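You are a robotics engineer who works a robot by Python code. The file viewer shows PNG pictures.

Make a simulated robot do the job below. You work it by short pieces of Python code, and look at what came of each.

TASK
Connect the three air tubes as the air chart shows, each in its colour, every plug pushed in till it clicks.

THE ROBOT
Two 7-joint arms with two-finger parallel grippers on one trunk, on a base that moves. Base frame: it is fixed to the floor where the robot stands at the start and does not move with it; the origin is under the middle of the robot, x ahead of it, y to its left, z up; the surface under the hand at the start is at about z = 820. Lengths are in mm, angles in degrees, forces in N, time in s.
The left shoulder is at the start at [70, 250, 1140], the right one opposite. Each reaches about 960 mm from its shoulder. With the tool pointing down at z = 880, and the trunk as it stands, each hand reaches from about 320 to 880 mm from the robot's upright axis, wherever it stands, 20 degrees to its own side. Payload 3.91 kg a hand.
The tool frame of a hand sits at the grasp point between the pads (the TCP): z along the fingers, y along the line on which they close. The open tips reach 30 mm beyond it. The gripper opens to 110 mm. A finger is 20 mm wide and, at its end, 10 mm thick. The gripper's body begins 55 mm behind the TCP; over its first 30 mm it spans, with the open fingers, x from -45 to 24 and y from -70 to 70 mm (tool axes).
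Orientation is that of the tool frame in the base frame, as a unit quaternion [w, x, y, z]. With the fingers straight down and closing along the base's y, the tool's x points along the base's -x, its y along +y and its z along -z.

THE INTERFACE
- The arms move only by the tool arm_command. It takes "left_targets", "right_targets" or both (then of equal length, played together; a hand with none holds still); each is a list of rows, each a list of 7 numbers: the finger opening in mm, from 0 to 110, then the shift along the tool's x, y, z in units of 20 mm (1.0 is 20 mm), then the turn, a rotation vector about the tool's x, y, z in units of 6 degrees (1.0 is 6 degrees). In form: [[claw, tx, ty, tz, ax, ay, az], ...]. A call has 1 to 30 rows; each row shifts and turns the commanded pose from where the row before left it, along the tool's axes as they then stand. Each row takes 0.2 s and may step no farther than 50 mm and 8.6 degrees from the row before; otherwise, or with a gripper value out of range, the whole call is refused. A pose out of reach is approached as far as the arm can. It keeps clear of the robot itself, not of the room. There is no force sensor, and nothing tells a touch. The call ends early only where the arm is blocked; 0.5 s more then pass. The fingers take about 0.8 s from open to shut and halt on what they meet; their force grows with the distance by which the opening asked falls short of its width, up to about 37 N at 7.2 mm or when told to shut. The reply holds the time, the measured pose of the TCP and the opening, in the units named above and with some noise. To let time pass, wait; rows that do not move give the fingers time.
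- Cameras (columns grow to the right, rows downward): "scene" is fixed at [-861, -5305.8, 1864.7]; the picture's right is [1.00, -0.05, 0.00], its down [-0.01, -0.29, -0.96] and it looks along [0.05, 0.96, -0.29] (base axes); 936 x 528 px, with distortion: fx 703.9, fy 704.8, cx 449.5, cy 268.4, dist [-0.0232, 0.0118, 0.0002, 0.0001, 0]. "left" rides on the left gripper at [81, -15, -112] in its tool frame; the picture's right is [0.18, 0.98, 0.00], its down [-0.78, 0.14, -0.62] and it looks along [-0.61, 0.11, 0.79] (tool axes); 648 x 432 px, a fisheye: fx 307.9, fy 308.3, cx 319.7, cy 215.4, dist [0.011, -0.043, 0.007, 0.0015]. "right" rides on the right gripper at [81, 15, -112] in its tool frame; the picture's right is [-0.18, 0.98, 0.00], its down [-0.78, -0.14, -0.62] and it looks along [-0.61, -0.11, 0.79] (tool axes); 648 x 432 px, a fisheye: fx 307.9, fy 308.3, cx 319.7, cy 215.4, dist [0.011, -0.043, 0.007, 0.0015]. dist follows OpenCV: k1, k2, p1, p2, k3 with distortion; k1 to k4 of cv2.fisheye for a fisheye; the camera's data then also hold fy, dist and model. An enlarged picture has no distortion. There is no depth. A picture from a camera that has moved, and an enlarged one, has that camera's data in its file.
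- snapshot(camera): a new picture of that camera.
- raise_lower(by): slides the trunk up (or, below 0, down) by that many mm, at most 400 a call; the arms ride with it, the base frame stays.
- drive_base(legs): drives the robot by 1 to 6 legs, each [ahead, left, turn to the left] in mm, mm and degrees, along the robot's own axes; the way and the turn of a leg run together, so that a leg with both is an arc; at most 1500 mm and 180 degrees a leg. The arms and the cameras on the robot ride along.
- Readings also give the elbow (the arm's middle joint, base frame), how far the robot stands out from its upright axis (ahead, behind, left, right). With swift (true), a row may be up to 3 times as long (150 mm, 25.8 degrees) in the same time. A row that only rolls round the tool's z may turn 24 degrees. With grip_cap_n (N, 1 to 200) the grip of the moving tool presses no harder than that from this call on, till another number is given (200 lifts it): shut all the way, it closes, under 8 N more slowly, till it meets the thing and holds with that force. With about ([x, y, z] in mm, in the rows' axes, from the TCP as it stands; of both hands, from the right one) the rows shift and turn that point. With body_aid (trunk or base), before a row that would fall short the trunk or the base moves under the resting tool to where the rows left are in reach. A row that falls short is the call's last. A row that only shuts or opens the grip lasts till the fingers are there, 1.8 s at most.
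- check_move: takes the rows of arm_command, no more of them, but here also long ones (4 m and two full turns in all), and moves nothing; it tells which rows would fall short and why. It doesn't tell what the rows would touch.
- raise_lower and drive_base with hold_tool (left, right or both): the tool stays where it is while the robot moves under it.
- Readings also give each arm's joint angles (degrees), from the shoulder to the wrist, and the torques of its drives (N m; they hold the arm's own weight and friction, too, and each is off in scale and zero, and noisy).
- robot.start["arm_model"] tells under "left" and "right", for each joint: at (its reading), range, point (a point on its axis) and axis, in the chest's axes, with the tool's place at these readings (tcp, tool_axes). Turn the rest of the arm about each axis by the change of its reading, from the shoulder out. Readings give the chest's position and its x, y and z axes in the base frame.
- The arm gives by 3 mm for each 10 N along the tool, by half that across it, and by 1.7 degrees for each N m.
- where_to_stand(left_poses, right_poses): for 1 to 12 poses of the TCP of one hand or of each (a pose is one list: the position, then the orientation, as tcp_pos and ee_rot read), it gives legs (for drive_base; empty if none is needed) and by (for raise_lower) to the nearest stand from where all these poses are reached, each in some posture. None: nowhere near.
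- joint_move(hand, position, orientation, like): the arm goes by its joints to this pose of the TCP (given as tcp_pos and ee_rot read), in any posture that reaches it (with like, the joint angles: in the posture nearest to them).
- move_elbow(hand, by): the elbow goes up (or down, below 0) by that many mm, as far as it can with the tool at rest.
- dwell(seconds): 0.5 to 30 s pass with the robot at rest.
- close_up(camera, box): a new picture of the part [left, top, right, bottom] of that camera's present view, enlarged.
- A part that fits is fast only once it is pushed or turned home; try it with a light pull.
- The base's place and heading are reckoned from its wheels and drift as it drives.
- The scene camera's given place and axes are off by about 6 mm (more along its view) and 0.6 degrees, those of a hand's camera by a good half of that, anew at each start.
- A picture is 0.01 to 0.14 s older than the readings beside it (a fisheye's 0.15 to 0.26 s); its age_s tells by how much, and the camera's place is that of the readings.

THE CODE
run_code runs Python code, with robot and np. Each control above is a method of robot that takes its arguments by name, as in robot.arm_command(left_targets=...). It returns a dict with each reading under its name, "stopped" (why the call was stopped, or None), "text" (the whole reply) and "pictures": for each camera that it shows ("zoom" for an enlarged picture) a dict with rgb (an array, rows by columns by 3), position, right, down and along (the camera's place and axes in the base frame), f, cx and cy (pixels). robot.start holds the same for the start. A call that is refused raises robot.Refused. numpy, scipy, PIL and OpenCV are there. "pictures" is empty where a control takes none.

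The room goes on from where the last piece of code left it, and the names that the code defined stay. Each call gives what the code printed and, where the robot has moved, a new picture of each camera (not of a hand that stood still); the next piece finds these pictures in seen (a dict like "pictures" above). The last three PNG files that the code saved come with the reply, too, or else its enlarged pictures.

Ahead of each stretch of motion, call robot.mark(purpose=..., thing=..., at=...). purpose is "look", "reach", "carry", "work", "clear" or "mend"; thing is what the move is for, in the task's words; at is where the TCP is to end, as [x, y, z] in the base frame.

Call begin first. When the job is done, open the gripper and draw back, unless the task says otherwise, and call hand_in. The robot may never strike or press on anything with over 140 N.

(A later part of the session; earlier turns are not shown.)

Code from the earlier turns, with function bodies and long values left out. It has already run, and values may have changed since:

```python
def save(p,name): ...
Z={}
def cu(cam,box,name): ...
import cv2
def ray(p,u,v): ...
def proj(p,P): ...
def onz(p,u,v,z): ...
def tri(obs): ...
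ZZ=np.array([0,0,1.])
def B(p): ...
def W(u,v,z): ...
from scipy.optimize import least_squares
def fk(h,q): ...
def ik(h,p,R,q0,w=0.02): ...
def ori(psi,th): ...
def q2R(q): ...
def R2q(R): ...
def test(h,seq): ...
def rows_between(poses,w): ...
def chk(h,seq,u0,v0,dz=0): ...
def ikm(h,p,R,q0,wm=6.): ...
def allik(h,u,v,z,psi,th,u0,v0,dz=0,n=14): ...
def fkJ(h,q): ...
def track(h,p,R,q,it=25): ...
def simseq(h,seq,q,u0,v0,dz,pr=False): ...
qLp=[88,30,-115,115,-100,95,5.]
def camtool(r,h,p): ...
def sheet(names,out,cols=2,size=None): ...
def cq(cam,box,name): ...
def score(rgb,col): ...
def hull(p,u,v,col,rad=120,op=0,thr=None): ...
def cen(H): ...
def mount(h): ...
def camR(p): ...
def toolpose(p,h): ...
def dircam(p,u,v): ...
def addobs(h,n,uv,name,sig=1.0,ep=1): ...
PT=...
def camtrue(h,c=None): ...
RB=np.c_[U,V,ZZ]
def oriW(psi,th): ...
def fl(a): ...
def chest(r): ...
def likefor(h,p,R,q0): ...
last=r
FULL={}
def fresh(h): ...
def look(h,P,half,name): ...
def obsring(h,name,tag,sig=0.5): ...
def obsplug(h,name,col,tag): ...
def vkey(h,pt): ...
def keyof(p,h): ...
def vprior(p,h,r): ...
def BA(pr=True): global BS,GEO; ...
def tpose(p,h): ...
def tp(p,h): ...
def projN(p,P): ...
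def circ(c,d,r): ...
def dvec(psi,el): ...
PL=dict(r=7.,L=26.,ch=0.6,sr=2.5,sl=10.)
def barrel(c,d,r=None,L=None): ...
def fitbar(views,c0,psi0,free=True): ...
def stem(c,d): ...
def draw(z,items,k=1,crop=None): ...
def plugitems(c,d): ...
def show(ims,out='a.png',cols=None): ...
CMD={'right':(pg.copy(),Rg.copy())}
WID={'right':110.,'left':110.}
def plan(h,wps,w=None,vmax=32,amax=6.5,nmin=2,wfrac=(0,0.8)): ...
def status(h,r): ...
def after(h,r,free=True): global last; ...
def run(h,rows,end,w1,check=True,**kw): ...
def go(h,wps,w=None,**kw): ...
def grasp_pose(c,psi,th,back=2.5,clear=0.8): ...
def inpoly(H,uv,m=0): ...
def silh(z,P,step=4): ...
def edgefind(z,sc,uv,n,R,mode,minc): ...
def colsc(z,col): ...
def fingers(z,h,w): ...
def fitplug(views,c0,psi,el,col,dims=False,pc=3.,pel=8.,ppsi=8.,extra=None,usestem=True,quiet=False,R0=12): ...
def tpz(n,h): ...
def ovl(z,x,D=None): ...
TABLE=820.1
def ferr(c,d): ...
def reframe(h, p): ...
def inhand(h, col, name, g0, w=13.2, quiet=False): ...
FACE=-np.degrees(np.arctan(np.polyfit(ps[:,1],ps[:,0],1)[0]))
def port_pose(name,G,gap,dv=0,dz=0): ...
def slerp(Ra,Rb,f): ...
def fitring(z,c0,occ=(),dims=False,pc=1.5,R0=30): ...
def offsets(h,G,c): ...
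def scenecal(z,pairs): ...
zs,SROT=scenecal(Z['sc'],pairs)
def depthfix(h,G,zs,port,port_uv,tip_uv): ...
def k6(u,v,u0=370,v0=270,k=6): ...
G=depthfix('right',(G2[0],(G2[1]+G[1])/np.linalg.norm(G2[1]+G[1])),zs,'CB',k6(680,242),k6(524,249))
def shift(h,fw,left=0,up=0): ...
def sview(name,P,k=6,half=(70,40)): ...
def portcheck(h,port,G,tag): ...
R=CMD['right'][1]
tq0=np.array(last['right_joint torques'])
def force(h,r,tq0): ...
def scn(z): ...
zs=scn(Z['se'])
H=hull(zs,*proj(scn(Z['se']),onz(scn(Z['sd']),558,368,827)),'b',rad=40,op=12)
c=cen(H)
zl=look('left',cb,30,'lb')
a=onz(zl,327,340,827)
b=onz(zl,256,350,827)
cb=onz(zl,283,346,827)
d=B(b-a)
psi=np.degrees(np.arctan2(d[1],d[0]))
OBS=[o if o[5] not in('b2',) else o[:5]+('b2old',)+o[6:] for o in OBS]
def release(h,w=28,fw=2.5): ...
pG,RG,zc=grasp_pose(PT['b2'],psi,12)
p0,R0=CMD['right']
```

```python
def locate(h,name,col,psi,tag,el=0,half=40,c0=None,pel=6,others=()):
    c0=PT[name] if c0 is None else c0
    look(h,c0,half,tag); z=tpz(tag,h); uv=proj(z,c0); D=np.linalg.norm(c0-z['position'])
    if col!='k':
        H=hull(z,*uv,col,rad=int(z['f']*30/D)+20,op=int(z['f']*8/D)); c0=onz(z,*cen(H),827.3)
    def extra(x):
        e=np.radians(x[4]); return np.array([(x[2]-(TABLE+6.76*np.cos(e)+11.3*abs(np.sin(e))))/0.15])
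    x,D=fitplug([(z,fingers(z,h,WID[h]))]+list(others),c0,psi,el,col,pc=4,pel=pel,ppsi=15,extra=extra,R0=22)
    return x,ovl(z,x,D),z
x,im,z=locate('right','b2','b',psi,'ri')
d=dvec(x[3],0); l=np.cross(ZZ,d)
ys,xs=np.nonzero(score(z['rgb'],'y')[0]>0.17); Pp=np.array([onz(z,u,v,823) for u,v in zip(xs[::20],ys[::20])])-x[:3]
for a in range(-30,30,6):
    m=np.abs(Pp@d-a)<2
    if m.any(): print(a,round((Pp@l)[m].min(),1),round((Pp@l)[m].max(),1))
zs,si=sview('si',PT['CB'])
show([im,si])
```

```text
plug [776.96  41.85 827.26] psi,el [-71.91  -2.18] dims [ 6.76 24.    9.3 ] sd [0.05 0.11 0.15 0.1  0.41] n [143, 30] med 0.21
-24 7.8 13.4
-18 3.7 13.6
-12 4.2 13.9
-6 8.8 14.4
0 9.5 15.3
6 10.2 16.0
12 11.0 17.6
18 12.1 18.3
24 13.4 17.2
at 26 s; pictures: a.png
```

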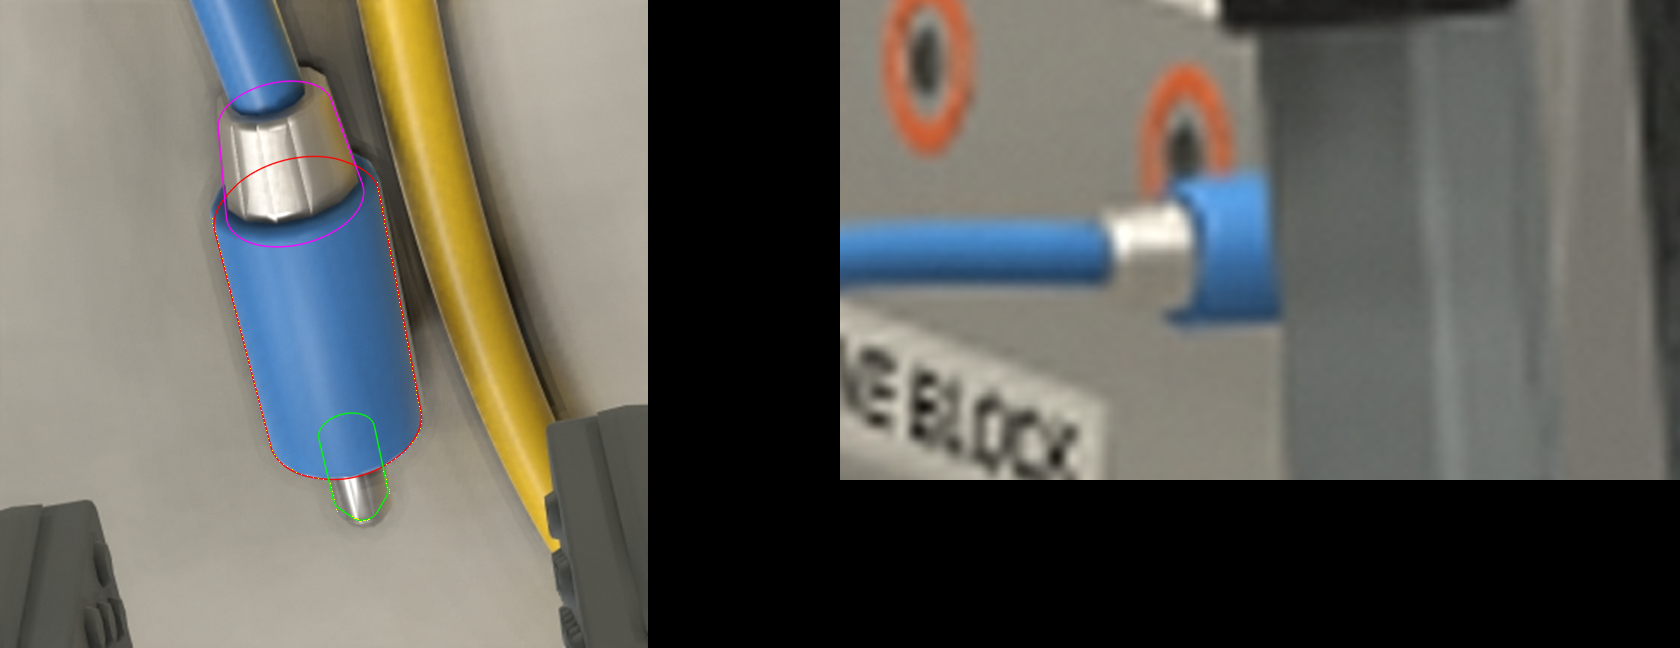

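```python
PL.update(rj=5.5,j0=0.4,ch=0.7)
def fitplug(views,c0,psi,el,col,dims=False,pc=3.,pel=8.,ppsi=8.,extra=None,usestem=True,quiet=False,R0=12):
    x=np.r_[c0,psi,el,PL['r'],PL['L'],PL['sl'],PL['rj'],PL['j0'],PL['sr']]; xi=x.copy()
    def mdl(x,part):
        d=dvec(x[3],x[4])
        if part==0: return barrel(x[:3],d,x[5],x[6])
        if part==2: return circ(x[:3]-d*(x[6]/2+x[9]),d,x[8])
        f0=x[:3]+d*x[6]/2; return np.r_[circ(f0,d,x[10]),circ(f0+d*(x[7]-1.8),d,x[10]),circ(f0+d*x[7],d,x[10]-1.1)]
    for R in(R0,R0,R0*.6,6,4,3):
        D=[]
        for z,occ in views:
            d=dvec(x[3],x[4]); behind=(z['position']-x[:3])@d<-30
            for part in (0,)+((1,) if usestem and R<=R0*.6 else ())+((2,) if behind else ()):
                P=mdl(x,part); i,j,t,n=silh(z,P); U_=projN(z,P); uv=U_[i]*(1-t[:,None])+U_[j]*t[:,None]
                if part==2:
                    ax=np.diff(projN(z,np.array([x[:3],x[:3]+d])),axis=0)[0]; ax/=np.linalg.norm(ax); keep=n@ax>0.55; n=-n
                off,ok=edgefind(z,colsc(z,col if part!=1 else 'k'),uv,n,R,'sgn' if part!=1 else 'abs',(10 if col!='k' else 7) if part!=1 else 6)
                if part==2: ok&=keep
                else:
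                    ok&=~inpoly(projN(z,ferr(x[:3],d)),uv,3); ok&=~inpoly(projN(z,mdl(x,1-part)),uv,3)
                for o in occ: ok&=~inpoly(projN(z,o),uv,4)
                D.append((z,part,i[ok],j[ok],t[ok],n[ok],(uv+off[:,None]*n)[ok]))
        def f(x):
            res=[]
            for z,part,i,j,t,n,q in D:
                U_=projN(z,mdl(x,part)); res.append(((U_[i]*(1-t[:,None])+U_[j]*t[:,None]-q)*n).sum(1)/(1.5 if part==0 else 2.))
            pr=[(x[:3]-xi[:3])/pc,[(x[3]-xi[3])/ppsi,(x[4]-xi[4])/pel],(x[5:]-xi[5:])/(.5 if dims else .003)]
            return np.concatenate(res+pr+([extra(x)] if extra else []))
        so=least_squares(f,x,loss='soft_l1',f_scale=.7); x=so.x
    sd=np.sqrt(np.diag(np.linalg.pinv(so.jac.T@so.jac)))
    if not quiet: print('plug',B(x[:3]),'psi,el',x[3:5],'dims',x[5:],'sd',sd[:5],'n',[len(d[2]) for d in D],'med',round(float(np.median(np.abs(so.fun))),2))
    return x,D
vs=[(tpz(n,'right'),[]) for n in('rc_b1','rb_b1','ra_b')]
x1,D1=fitplug(vs,PT['b1'],32.5,9,'b',dims=True)
PL.update(r=x1[5],L=x1[6],sl=x1[7],rj=x1[8],j0=x1[9],sr=x1[10])
for v in vs: fitplug([v],PT['b1'],32.5,7,'b')
x,im,z=locate('right','b2','b',psi,'ri')
show([ovl(vs[0][0],x1,D1),im,np.asarray(z['rgb']).astype('uint8')])
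```

```text
plug [736.6  -10.09 828.68] psi,el [32.65  8.9 ] dims [ 6.77 23.97  9.27  5.35  0.29  2.56] sd [0.04 0.03 0.06 0.06 0.28] n [175, 61, 29, 146, 64, 31, 102, 56] med 0.39
plug [736.94  -9.88 828.1 ] psi,el [32.69  8.92] dims [ 6.77 23.97  9.27  5.35  0.29  2.57] sd [0.12 0.1  0.18 0.06 0.16] n [174, 61, 29] med 0.11
plug [735.28 -10.82 831.39] psi,el [32.66  7.87] dims [ 6.77 23.97  9.27  5.35  0.29  2.57] sd [0.2  0.15 0.44 0.09 0.29] n [147, 64, 31] med 0.09
plug [736.56  -7.88 831.51] psi,el [34.39 12.76] dims [ 6.77 23.97  9.27  5.35  0.29  2.56] sd [0.56 1.2  1.6  0.64 0.73] n [102, 53] med 0.16
plug [776.78  42.49 827.47] psi,el [-71.41   2.95] dims [ 6.77 23.97  9.27  5.35  0.29  2.56] sd [0.04 0.09 0.13 0.08 0.14] n [156, 56, 28] med 0.28
at 26 s; pictures: a.png
```

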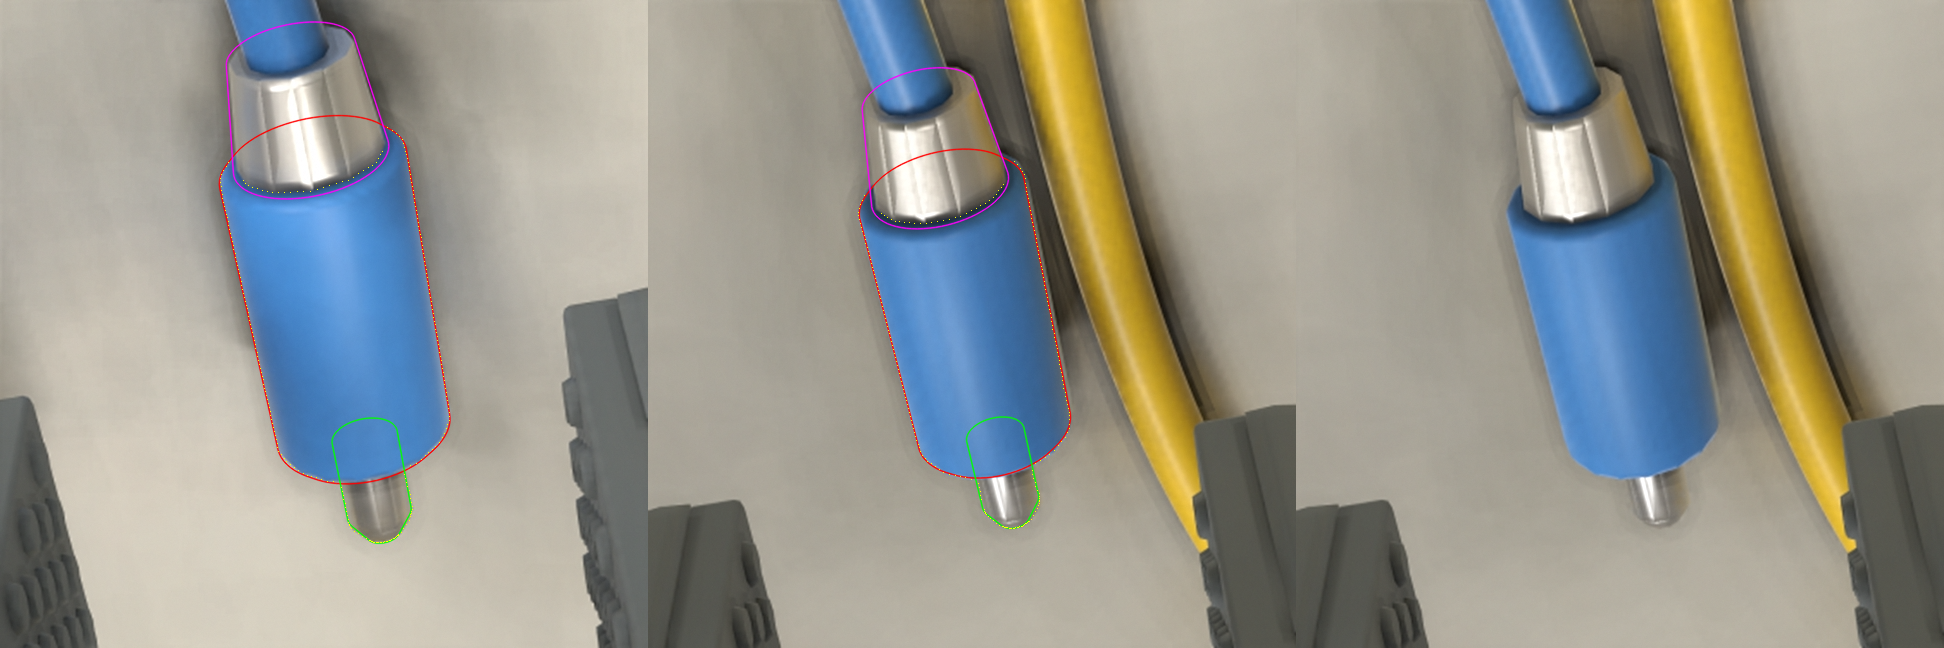

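```python
cb=x[:3].copy(); psi=x[3]; d=dvec(psi,0); l=np.cross(ZZ,d)
pG,RG,zc=grasp_pose(cb,psi,9,back=2.2); print(zc)
pG=pG-0.6*reframe('right',None)*np.array([1,1,1]); print(B(reframe('right',None)))
a=pG-l*1.5+ZZ*6.3; b=pG-l*15.5+ZZ*6.0; c_=pG-l*15.8
r1,e1,w1=plan('right',[(a+ZZ*14,RG),(a,RG)],w=22,vmax=14)
CMD0=CMD['right'];W0=WID['right']; CMD['right']=e1;WID['right']=w1
r2,e2,w2=plan('right',[(b,RG),(c_,RG)],vmax=5); CMD['right']=CMD0;WID['right']=W0
run('right',r1+r2,e2,w2)
zz=look('right',cb-l*12,45,'rj'); save(zz,'a.png')
```

```text
25.28541223619313
[0.99 0.2  0.76]
right t 28.9 stopped None w 21.4 cmd [759.25  43.15 851.64] read-cmd [-0.23  0.17 -0.44] cam-cmd [-0.64 -0.45  0.78] rot [ 0.05  0.15 -0.27] q [ 82.  45. -94.  99.  76. -87. 127.]
at 29 s; pictures: scene, right, a.png
```

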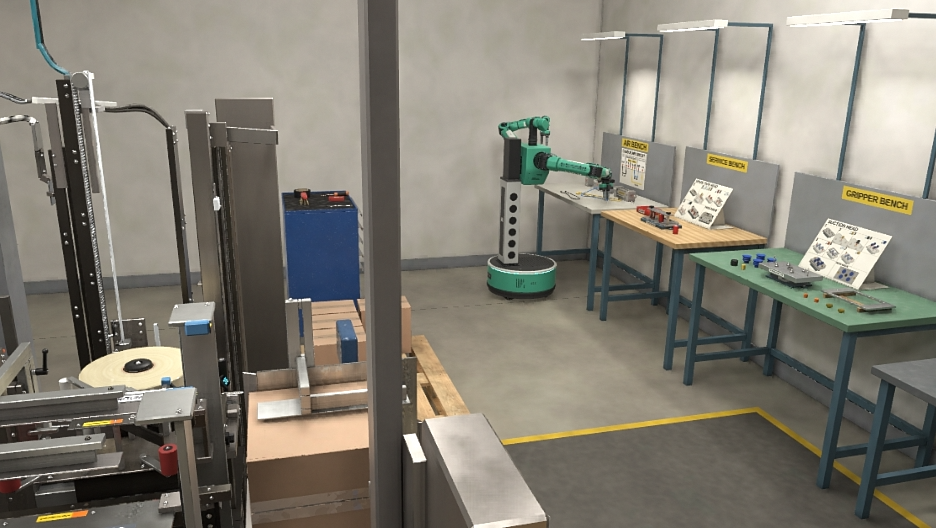

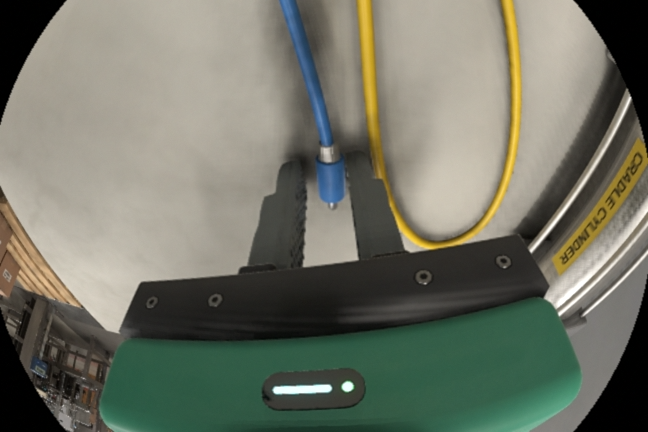

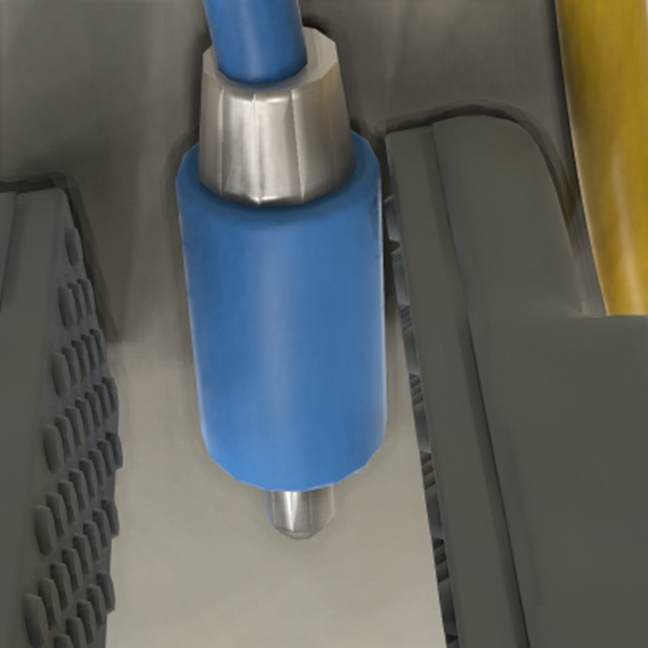

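```python
x,im,z=locate('right','b2','b',psi-6,'rk',c0=cb-l*12,el=2)
pt,Rt=tpose(FULL['right'],'right'); print('in tool',Rt.T@(x[:3]-pt),Rt.T@dvec(x[3],x[4])); show([im])
```

```text
plug [762.19  42.44 829.65] psi,el [-77.15   1.14] dims [ 6.77 23.97  9.27  5.35  0.29  2.57] sd [0.06 0.14 0.17 0.07 0.14] n [172, 42, 34] med 0.35
in tool [ 1.84  3.04 22.14] [-0.99 -0.1   0.13]
at 29 s; pictures: a.png
```

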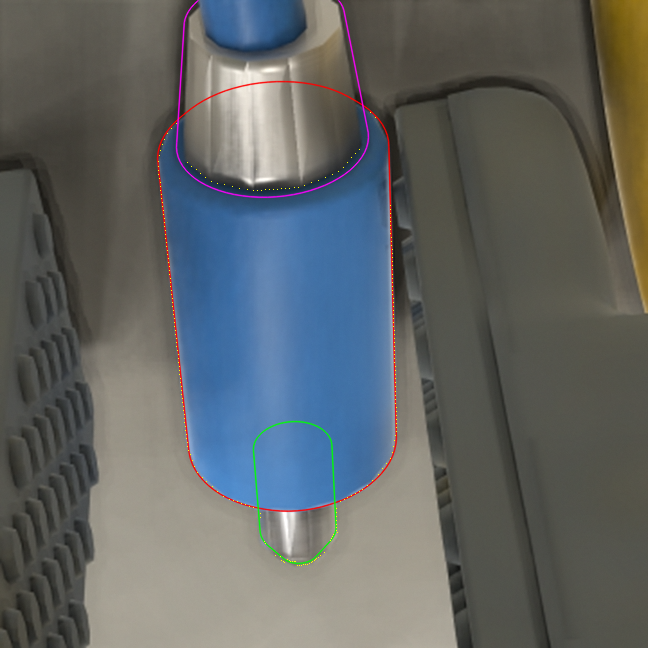

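```python
p0,R0=CMD['right']
rows,end,w1=plan('right',[(p0-d*3.4+l*0.5,R0)],vmax=3); rows+=[[0.,0,0,0,0,0,0]]
run('right',rows,end,0.)
def inhand(h,col,name,g0,zt=25.3,w=11.8):
    pt,Rt=tpose(FULL[h],h); c=pt+Rt@g0[0]; d=Rt@g0[1]; db=RB.T@d
    look(h,c,38,name); z=tpz(name,h)
    def extra(x):
        ct=Rt.T@(x[:3]-pt); return np.array([ct[1]/0.3,(ct[2]-zt)/0.05])
    occ=fingers(z,h,w); occ=[o+Rt[:,1]*(-0.9 if (i==0 and h=='right') else 0.9 if (i==1 and h=='left') else 0) for i,o in enumerate(occ)]
    x,D=fitplug([(z,occ)],c,np.degrees(np.arctan2(db[1],db[0])),np.degrees(np.arcsin(db[2])),col,pc=2.,pel=5,extra=extra,R0=24)
    ct=Rt.T@(x[:3]-pt); dt=Rt.T@dvec(x[3],x[4])
    print('in tool c',ct,'pitch(z+)',round(np.degrees(np.arcsin(dt[2])),2),'yaw',round(np.degrees(np.arcsin(dt[1])),2),'tip',ct+dt*(12+PL['sl']))
    return (ct,dt),ovl(z,x,D)
G,im=inhand('right','b','h3',(np.array([-3,0,25.3]),np.array([-.991,0,.13])))
show([im])
```

```text
right t 29.9 stopped None w 12.5 cmd [758.64  46.53 851.64] read-cmd [-1.46 -0.53  1.16] cam-cmd [ 0.78 -1.16  0.18] rot [-0.01  0.15 -0.15] q [ 82.  45. -94.  99.  76. -87. 127.]
plug [760.68  38.41 827.9 ] psi,el [-71.88   2.75] dims [ 6.77 23.97  9.27  5.35  0.29  2.56] sd [0.03 0.04 0.04 0.1  0.1 ] n [22, 48, 28] med 0.23
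in tool c [-3.78 -0.   25.3 ] pitch(z+) 6.15 yaw -0.37 tip [-24.93  -0.14  27.58]
at 30 s; pictures: scene, right, a.png
```

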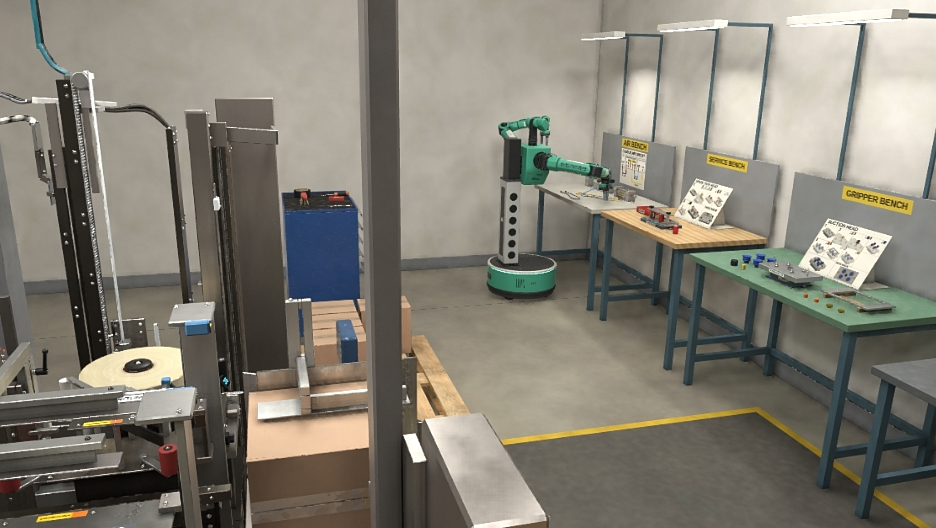

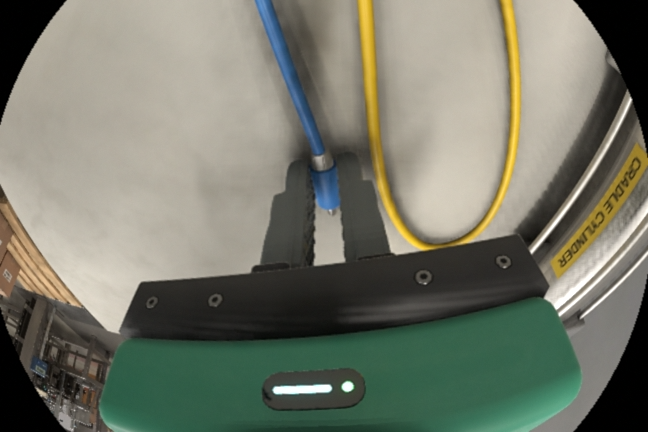

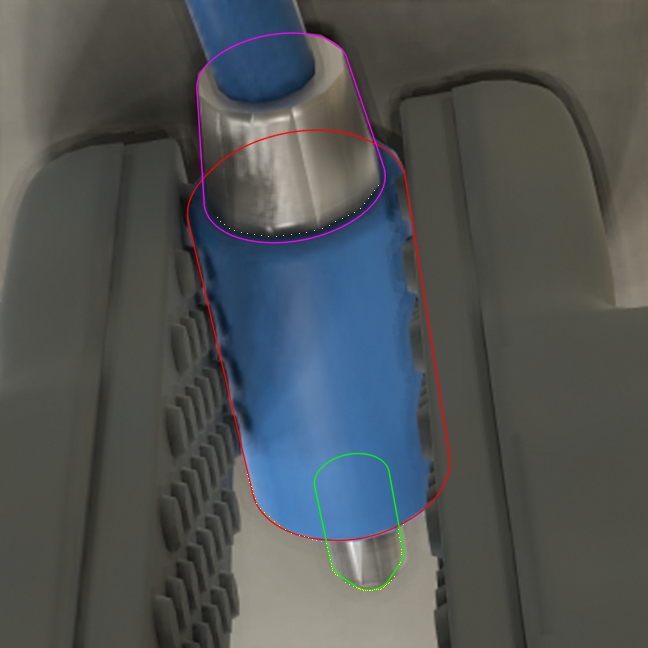

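```python
G=(G[0],np.array([G[1][0],0,G[1][2]])/np.hypot(G[1][0],G[1][2]))
pP,RP=port_pose('UP',G,6,dv=1.0); nF=dvec(FACE,0)
p0,R0=CMD['right']
robot.mark(purpose='carry',thing='blue tube plug to UP',at=fl(pP))
r1,e1,w1=plan('right',[(p0+W(0,3,26),slerp(R0,RP,.05)),(W(795,135,897),slerp(R0,RP,.75)),(pP-nF*32,RP),(pP-nF*14,RP),(pP,RP)],vmax=22)
run('right',r1,e1,w1)
G2,im=inhand('right','b','h4',G); show([im],'b.png')
e,zs=portcheck('right','UP',G2,'rl')
```

```text
right t 33.6 stopped None w 12.5 cmd [868.95 175.52 894.13] read-cmd [ 0.49 -0.98  0.57] cam-cmd [ 0.89 -0.08  0.97] rot [-0.1   0.03 -0.32] q [ 86.  25. -92.  76.  83. -82.  51.]
plug [876.47 175.5  870.19] psi,el [-0.49  0.37] dims [ 6.77 23.97  9.27  5.35  0.29  2.57] sd [0.05 0.03 0.05 0.11 0.12] n [23, 47, 27] med 0.38
in tool c [-4.13  0.53 25.3 ] pitch(z+) 5.8 yaw -0.49 tip [-25.29   0.35  27.45]
ring [903.88 176.5  870.21] [8.47 5.71] n [30, 32] med 0.18
port - tip: gap 6.15 left 1.16 up -0.12 | plug yaw -0.7 pitch 0.4
at 34 s; pictures: scene, right, b.png, a.png
```

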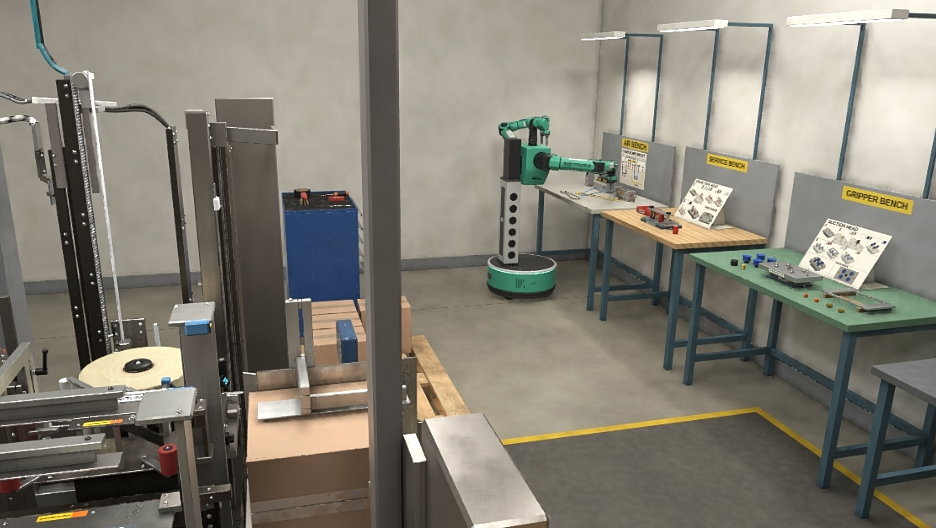

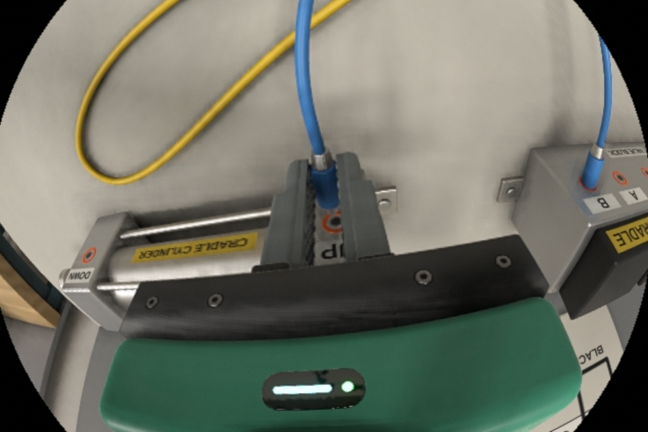

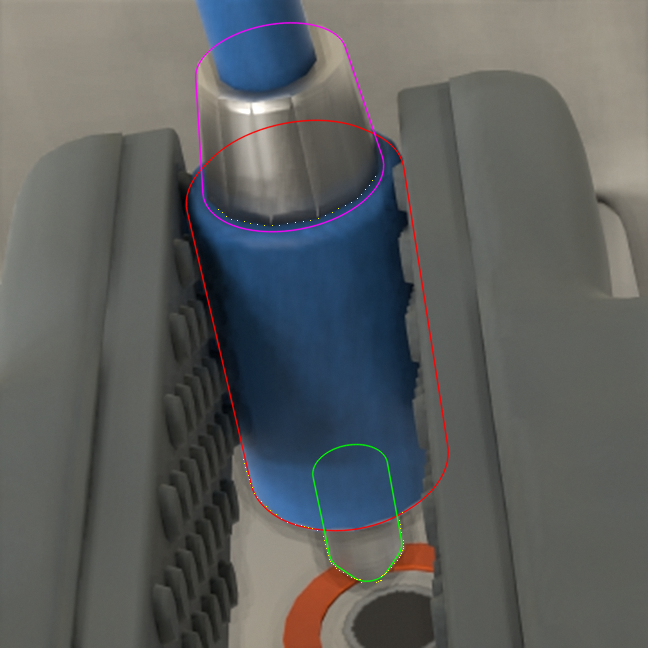

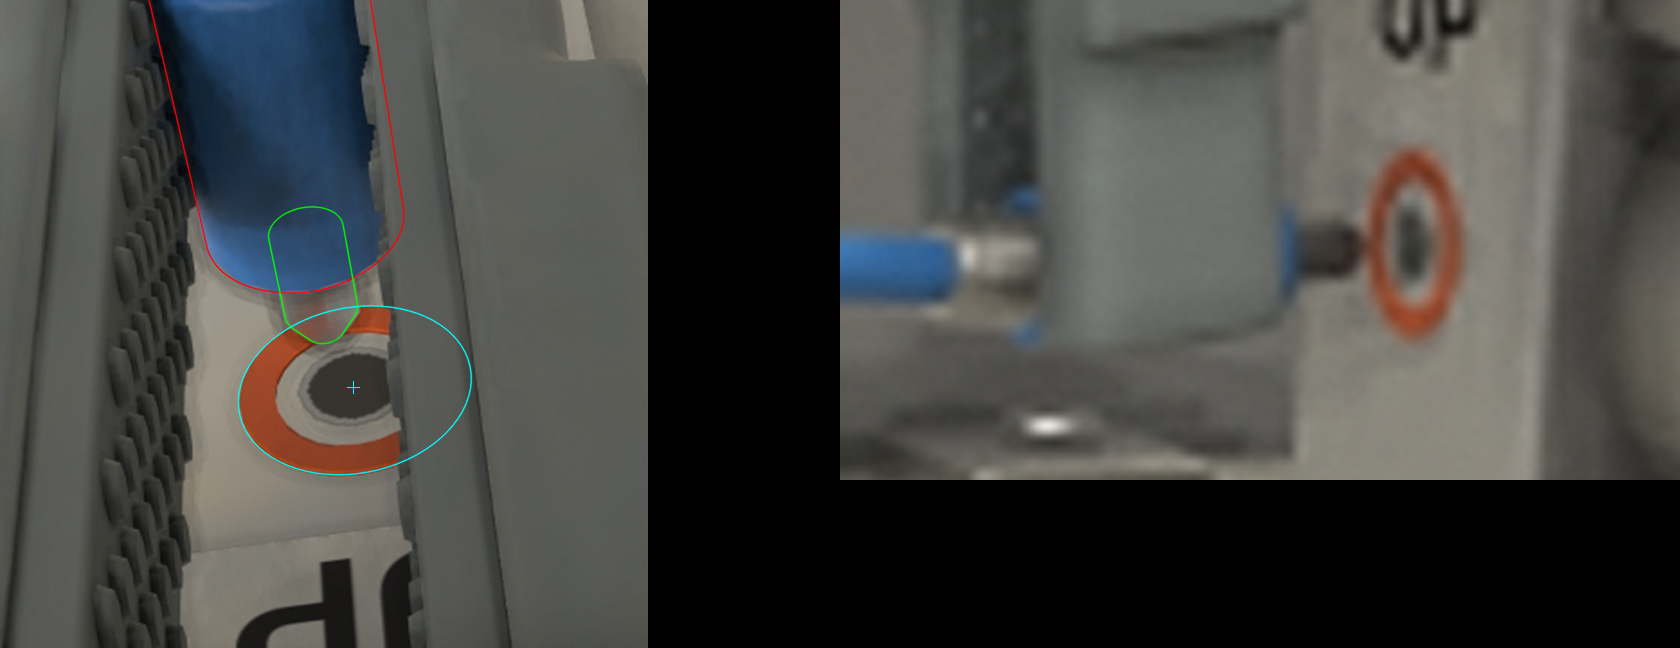

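```python
def push(h,e,extra=3.8):
    R=CMD[h][1]; g=e[0]; tq=np.array(last[h+'_joint torques'])
    go(h,[(shift(h,g*0.55,e[1],e[2]),R),(shift(h,g+2,e[1],e[2]),R),(shift(h,g+9.3+extra,e[1],e[2]),R)],vmax=3.2)
    force(h,last,tq); return tq
robot.mark(purpose='work',thing='blue tube plug into UP',at=fl(shift('right',e[0]+9.3,e[1],e[2])))
tq0=push('right',e+[0,.1,0])
e,zs=portcheck('right','UP',G2,'rm')
```

```text
9 rows
right t 35.6 stopped None w 12.5 cmd [888.19 176.86 894.01] read-cmd [-3.67 -0.56  0.79] cam-cmd [-2.   -0.21  1.23] rot [-0.19  0.64 -0.22] q [ 86.  23. -92.  71.  84. -82.  48.]
force by hand (bench axes) [13.82  0.46 -1.91]
ring [905.21 176.34 870.4 ] [8.47 5.71] n [9, 0] med 0.24
port - tip: gap -7.94 left -0.39 up 0.30 | plug yaw -0.7 pitch -0.4
at 36 s; pictures: scene, right, a.png
```

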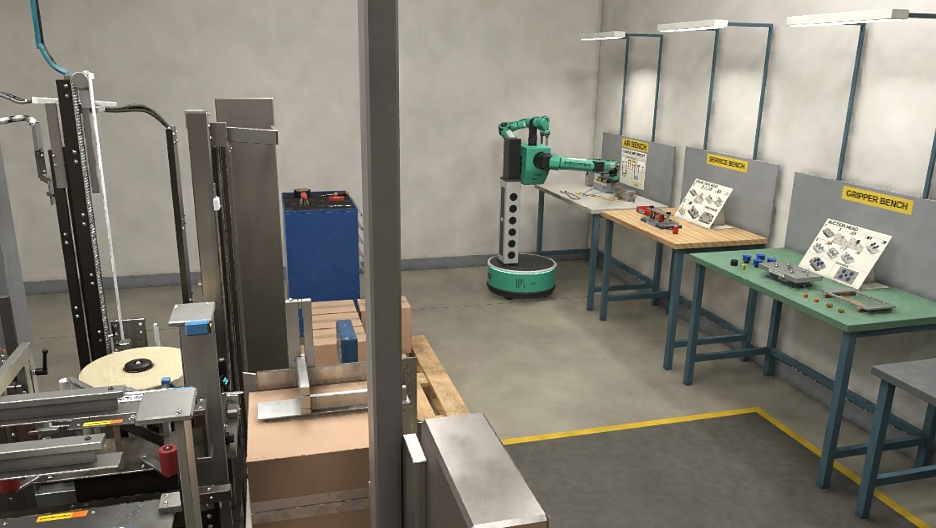

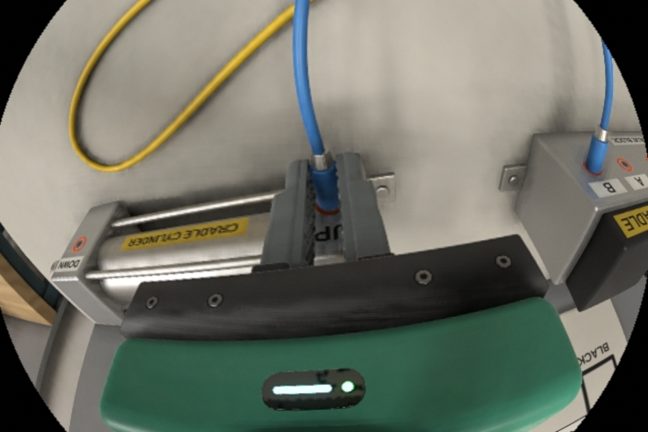

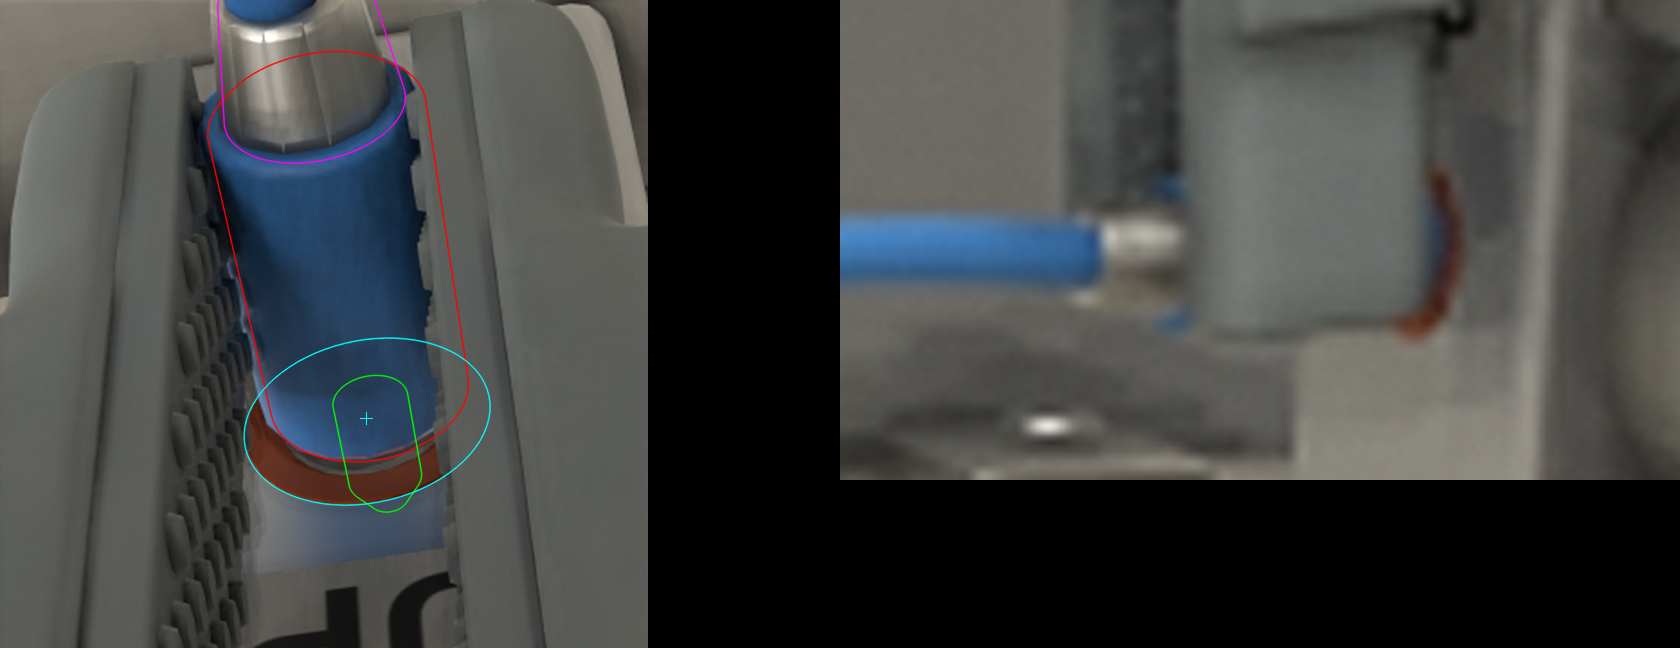

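```python
R=CMD['right'][1]
go('right',[(shift('right',3.2,-0.2,0),R)],vmax=2)
force('right',last,tq0)
e,zs=portcheck('right','UP',G2,'rn')
```

```text
4 rows
right t 36.5 stopped None w 12.5 cmd [891.39 176.67 894.01] read-cmd [-6.67 -0.41  0.99] cam-cmd [-4.38 -0.18  1.14] rot [-0.27  1.03 -0.18] q [ 86.  22. -92.  70.  84. -82.  48.]
force by hand (bench axes) [23.05  3.77 -3.19]
ring [903.79 176.2  869.97] [8.47 5.71] n [7, 0] med 0.13
port - tip: gap -9.71 left -0.41 up -0.01 | plug yaw -0.7 pitch -0.7
at 37 s; pictures: scene, a.png
```

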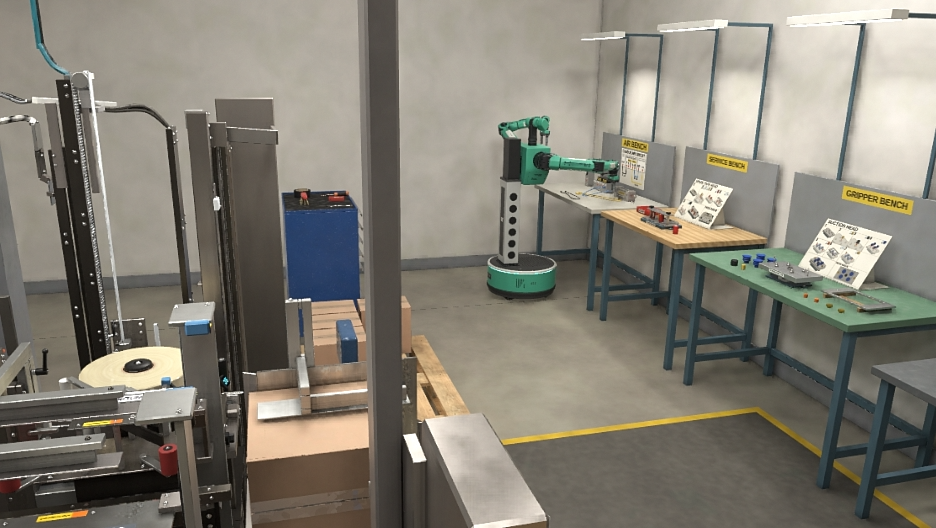

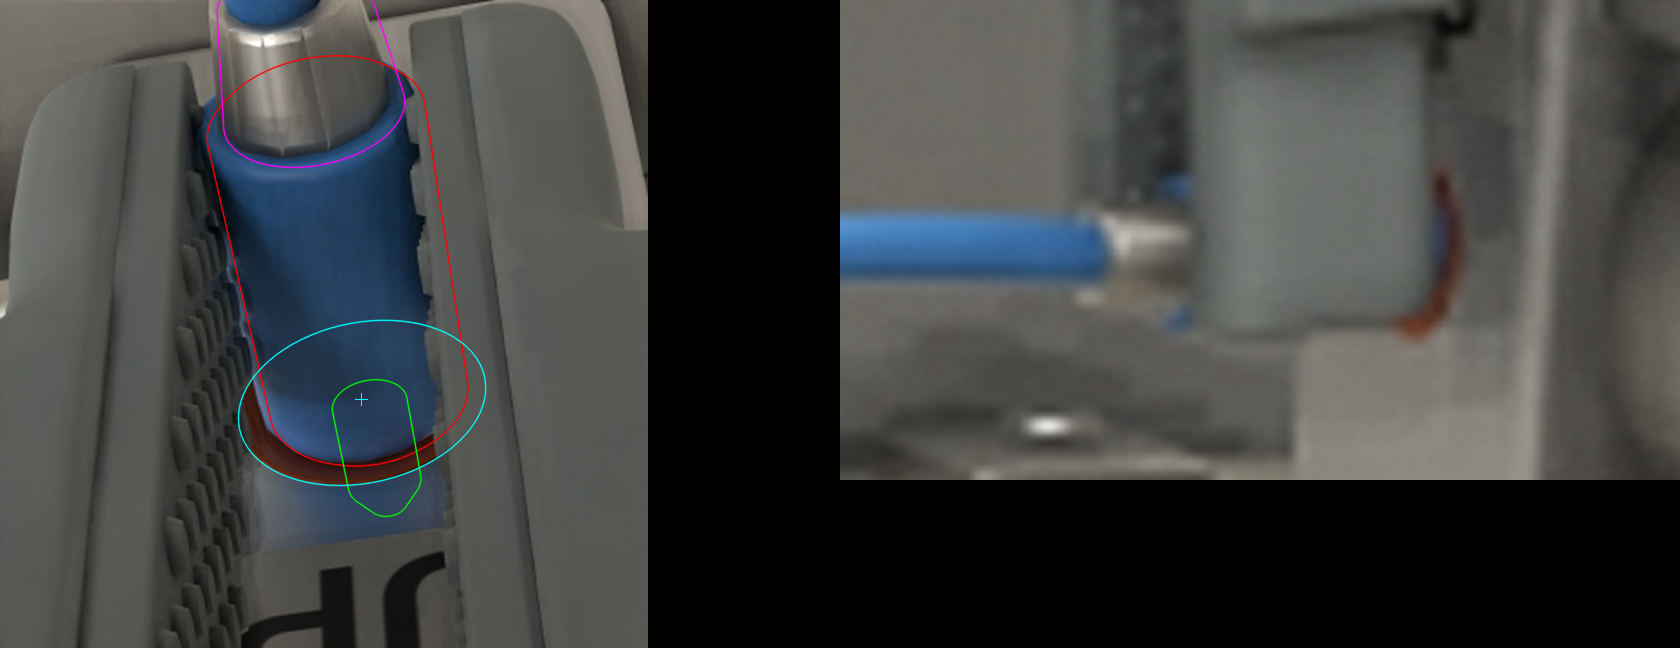

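```python
robot.mark(purpose='work',thing='blue tube plug in UP, light pull',at=fl(shift('right',-5.7)))
go('right',[(shift('right',-9,-0.2,0),R)],vmax=3.5)
force('right',last,tq0)
e,zs=portcheck('right','UP',G2,'ro')
cq('scene',[555,170,645,210],'sf'); save(Z['sf'],'b.png')
fresh('left'); look('left',W(690,300,827),62,'lc'); save(Z['lc'],'c.png')
```

```text
5 rows
right t 37.8 stopped None w 12.5 cmd [882.39 176.44 894.01] read-cmd [ 1.8  -0.28  0.59] cam-cmd [ 2.2  -0.36  0.67] rot [-0.12 -0.01 -0.28] q [ 86.  23. -92.  72.  83. -81.  49.]
force by hand (bench axes) [-7.29 -2.85  1.58]
ring [903.14 175.98 869.58] [8.47 5.71] n [7, 0] med 0.19
port - tip: gap -9.34 left -0.43 up -0.48 | plug yaw -0.6 pitch 0.3
at 38 s; pictures: scene, a.png, b.png, c.png
```

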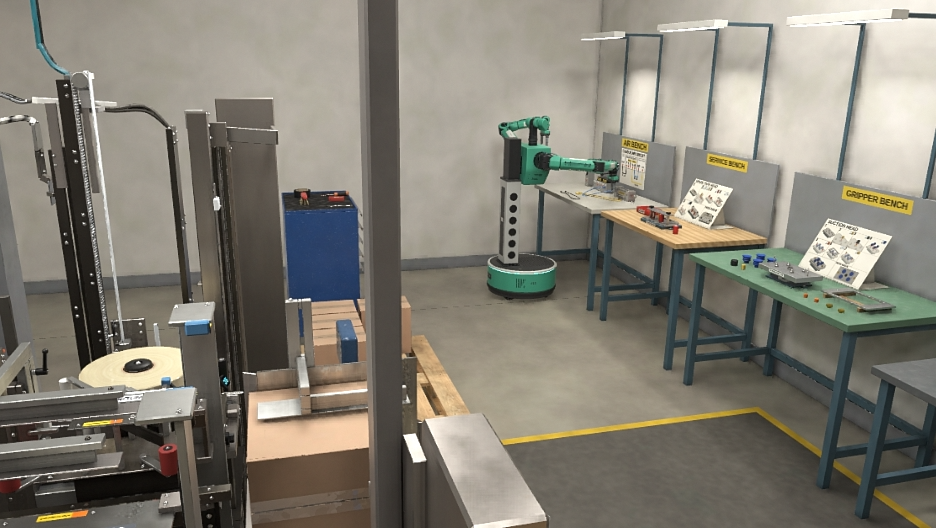

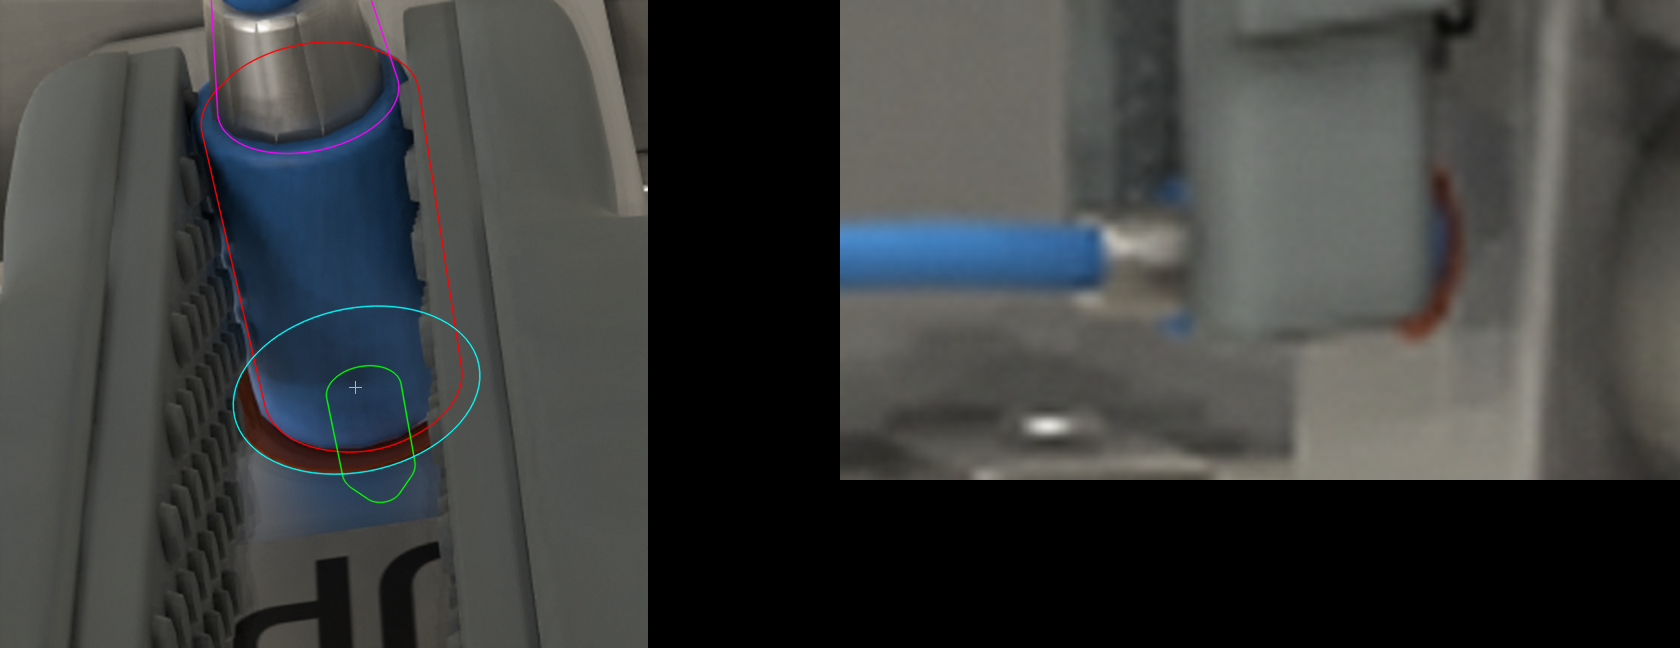

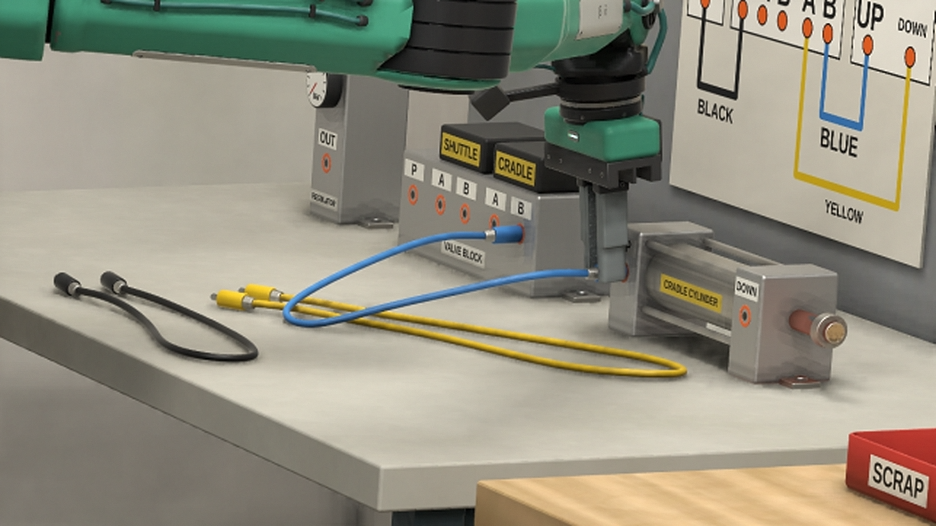

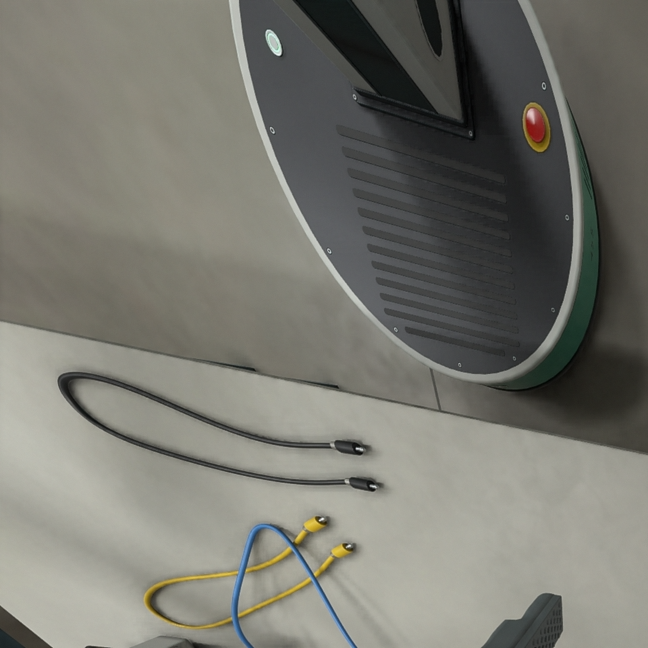

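```python
robot.mark(purpose='clear',thing='blue tube plug in UP',at=fl(W(815,185,965)))
rows,end,w1=release('right',fw=2.2); CMD0=CMD['right']; CMD['right']=end; WID['right']=w1
r2,e2,w2=plan('right',[(end[0]+W(-8,0,30),end[1]),(W(815,185,965),end[1])],vmax=26); CMD['right']=CMD0
run('right',rows+r2,e2,w2)
RgL=oriW(91,16); pgL=PT['k2']-RgL[:,2]*(25+125)
q,e_,m,el=likefor('left',pgL,RgL,qLp); print(q,e_,m,el)
c0=B(chest(last)[0]); print(c0)
simseq('left',[('k2',578,430,829,91,16),('P',885,555,870,0,8),('k1',537,430,829,91,35),('OUT',885,725,870,0,28)],q,c0[0],c0[1],0,True)
```

```text
right t 40.2 stopped None w 27.5 cmd [815. 185. 965.] read-cmd [-0.48 -0.59 -0.3 ] cam-cmd [ 0.26 -0.94  1.54] rot [-0.22 -0.1  -0.25] q [ 92.  29. -90.  89.  86. -88.  60.]
[ 113.91   22.   -111.6   121.57  -75.31   84.62    3.93] 4.556346636343676e-13 22.43026909276955 [414.45 380.13 148.76]
[ 161.53  305.91 1139.4 ]
k2 [  96.   26. -114.  122.  -95.   85.    6.] 0.0 [ 593.  715. 1171.]
P [  92.   36. -102.   76.  -91.   73. -139.] 0.0 [ 563.  773. 1148.]
k1 [  98.   12. -121.  120.  -87.   94.   17.] 0.0 [ 620.  619. 1188.]
OUT [  94.   57. -109.   87. -103.   51. -144.] 0.0 [ 461.  879. 1152.]
at 40 s; pictures: scene, right
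```

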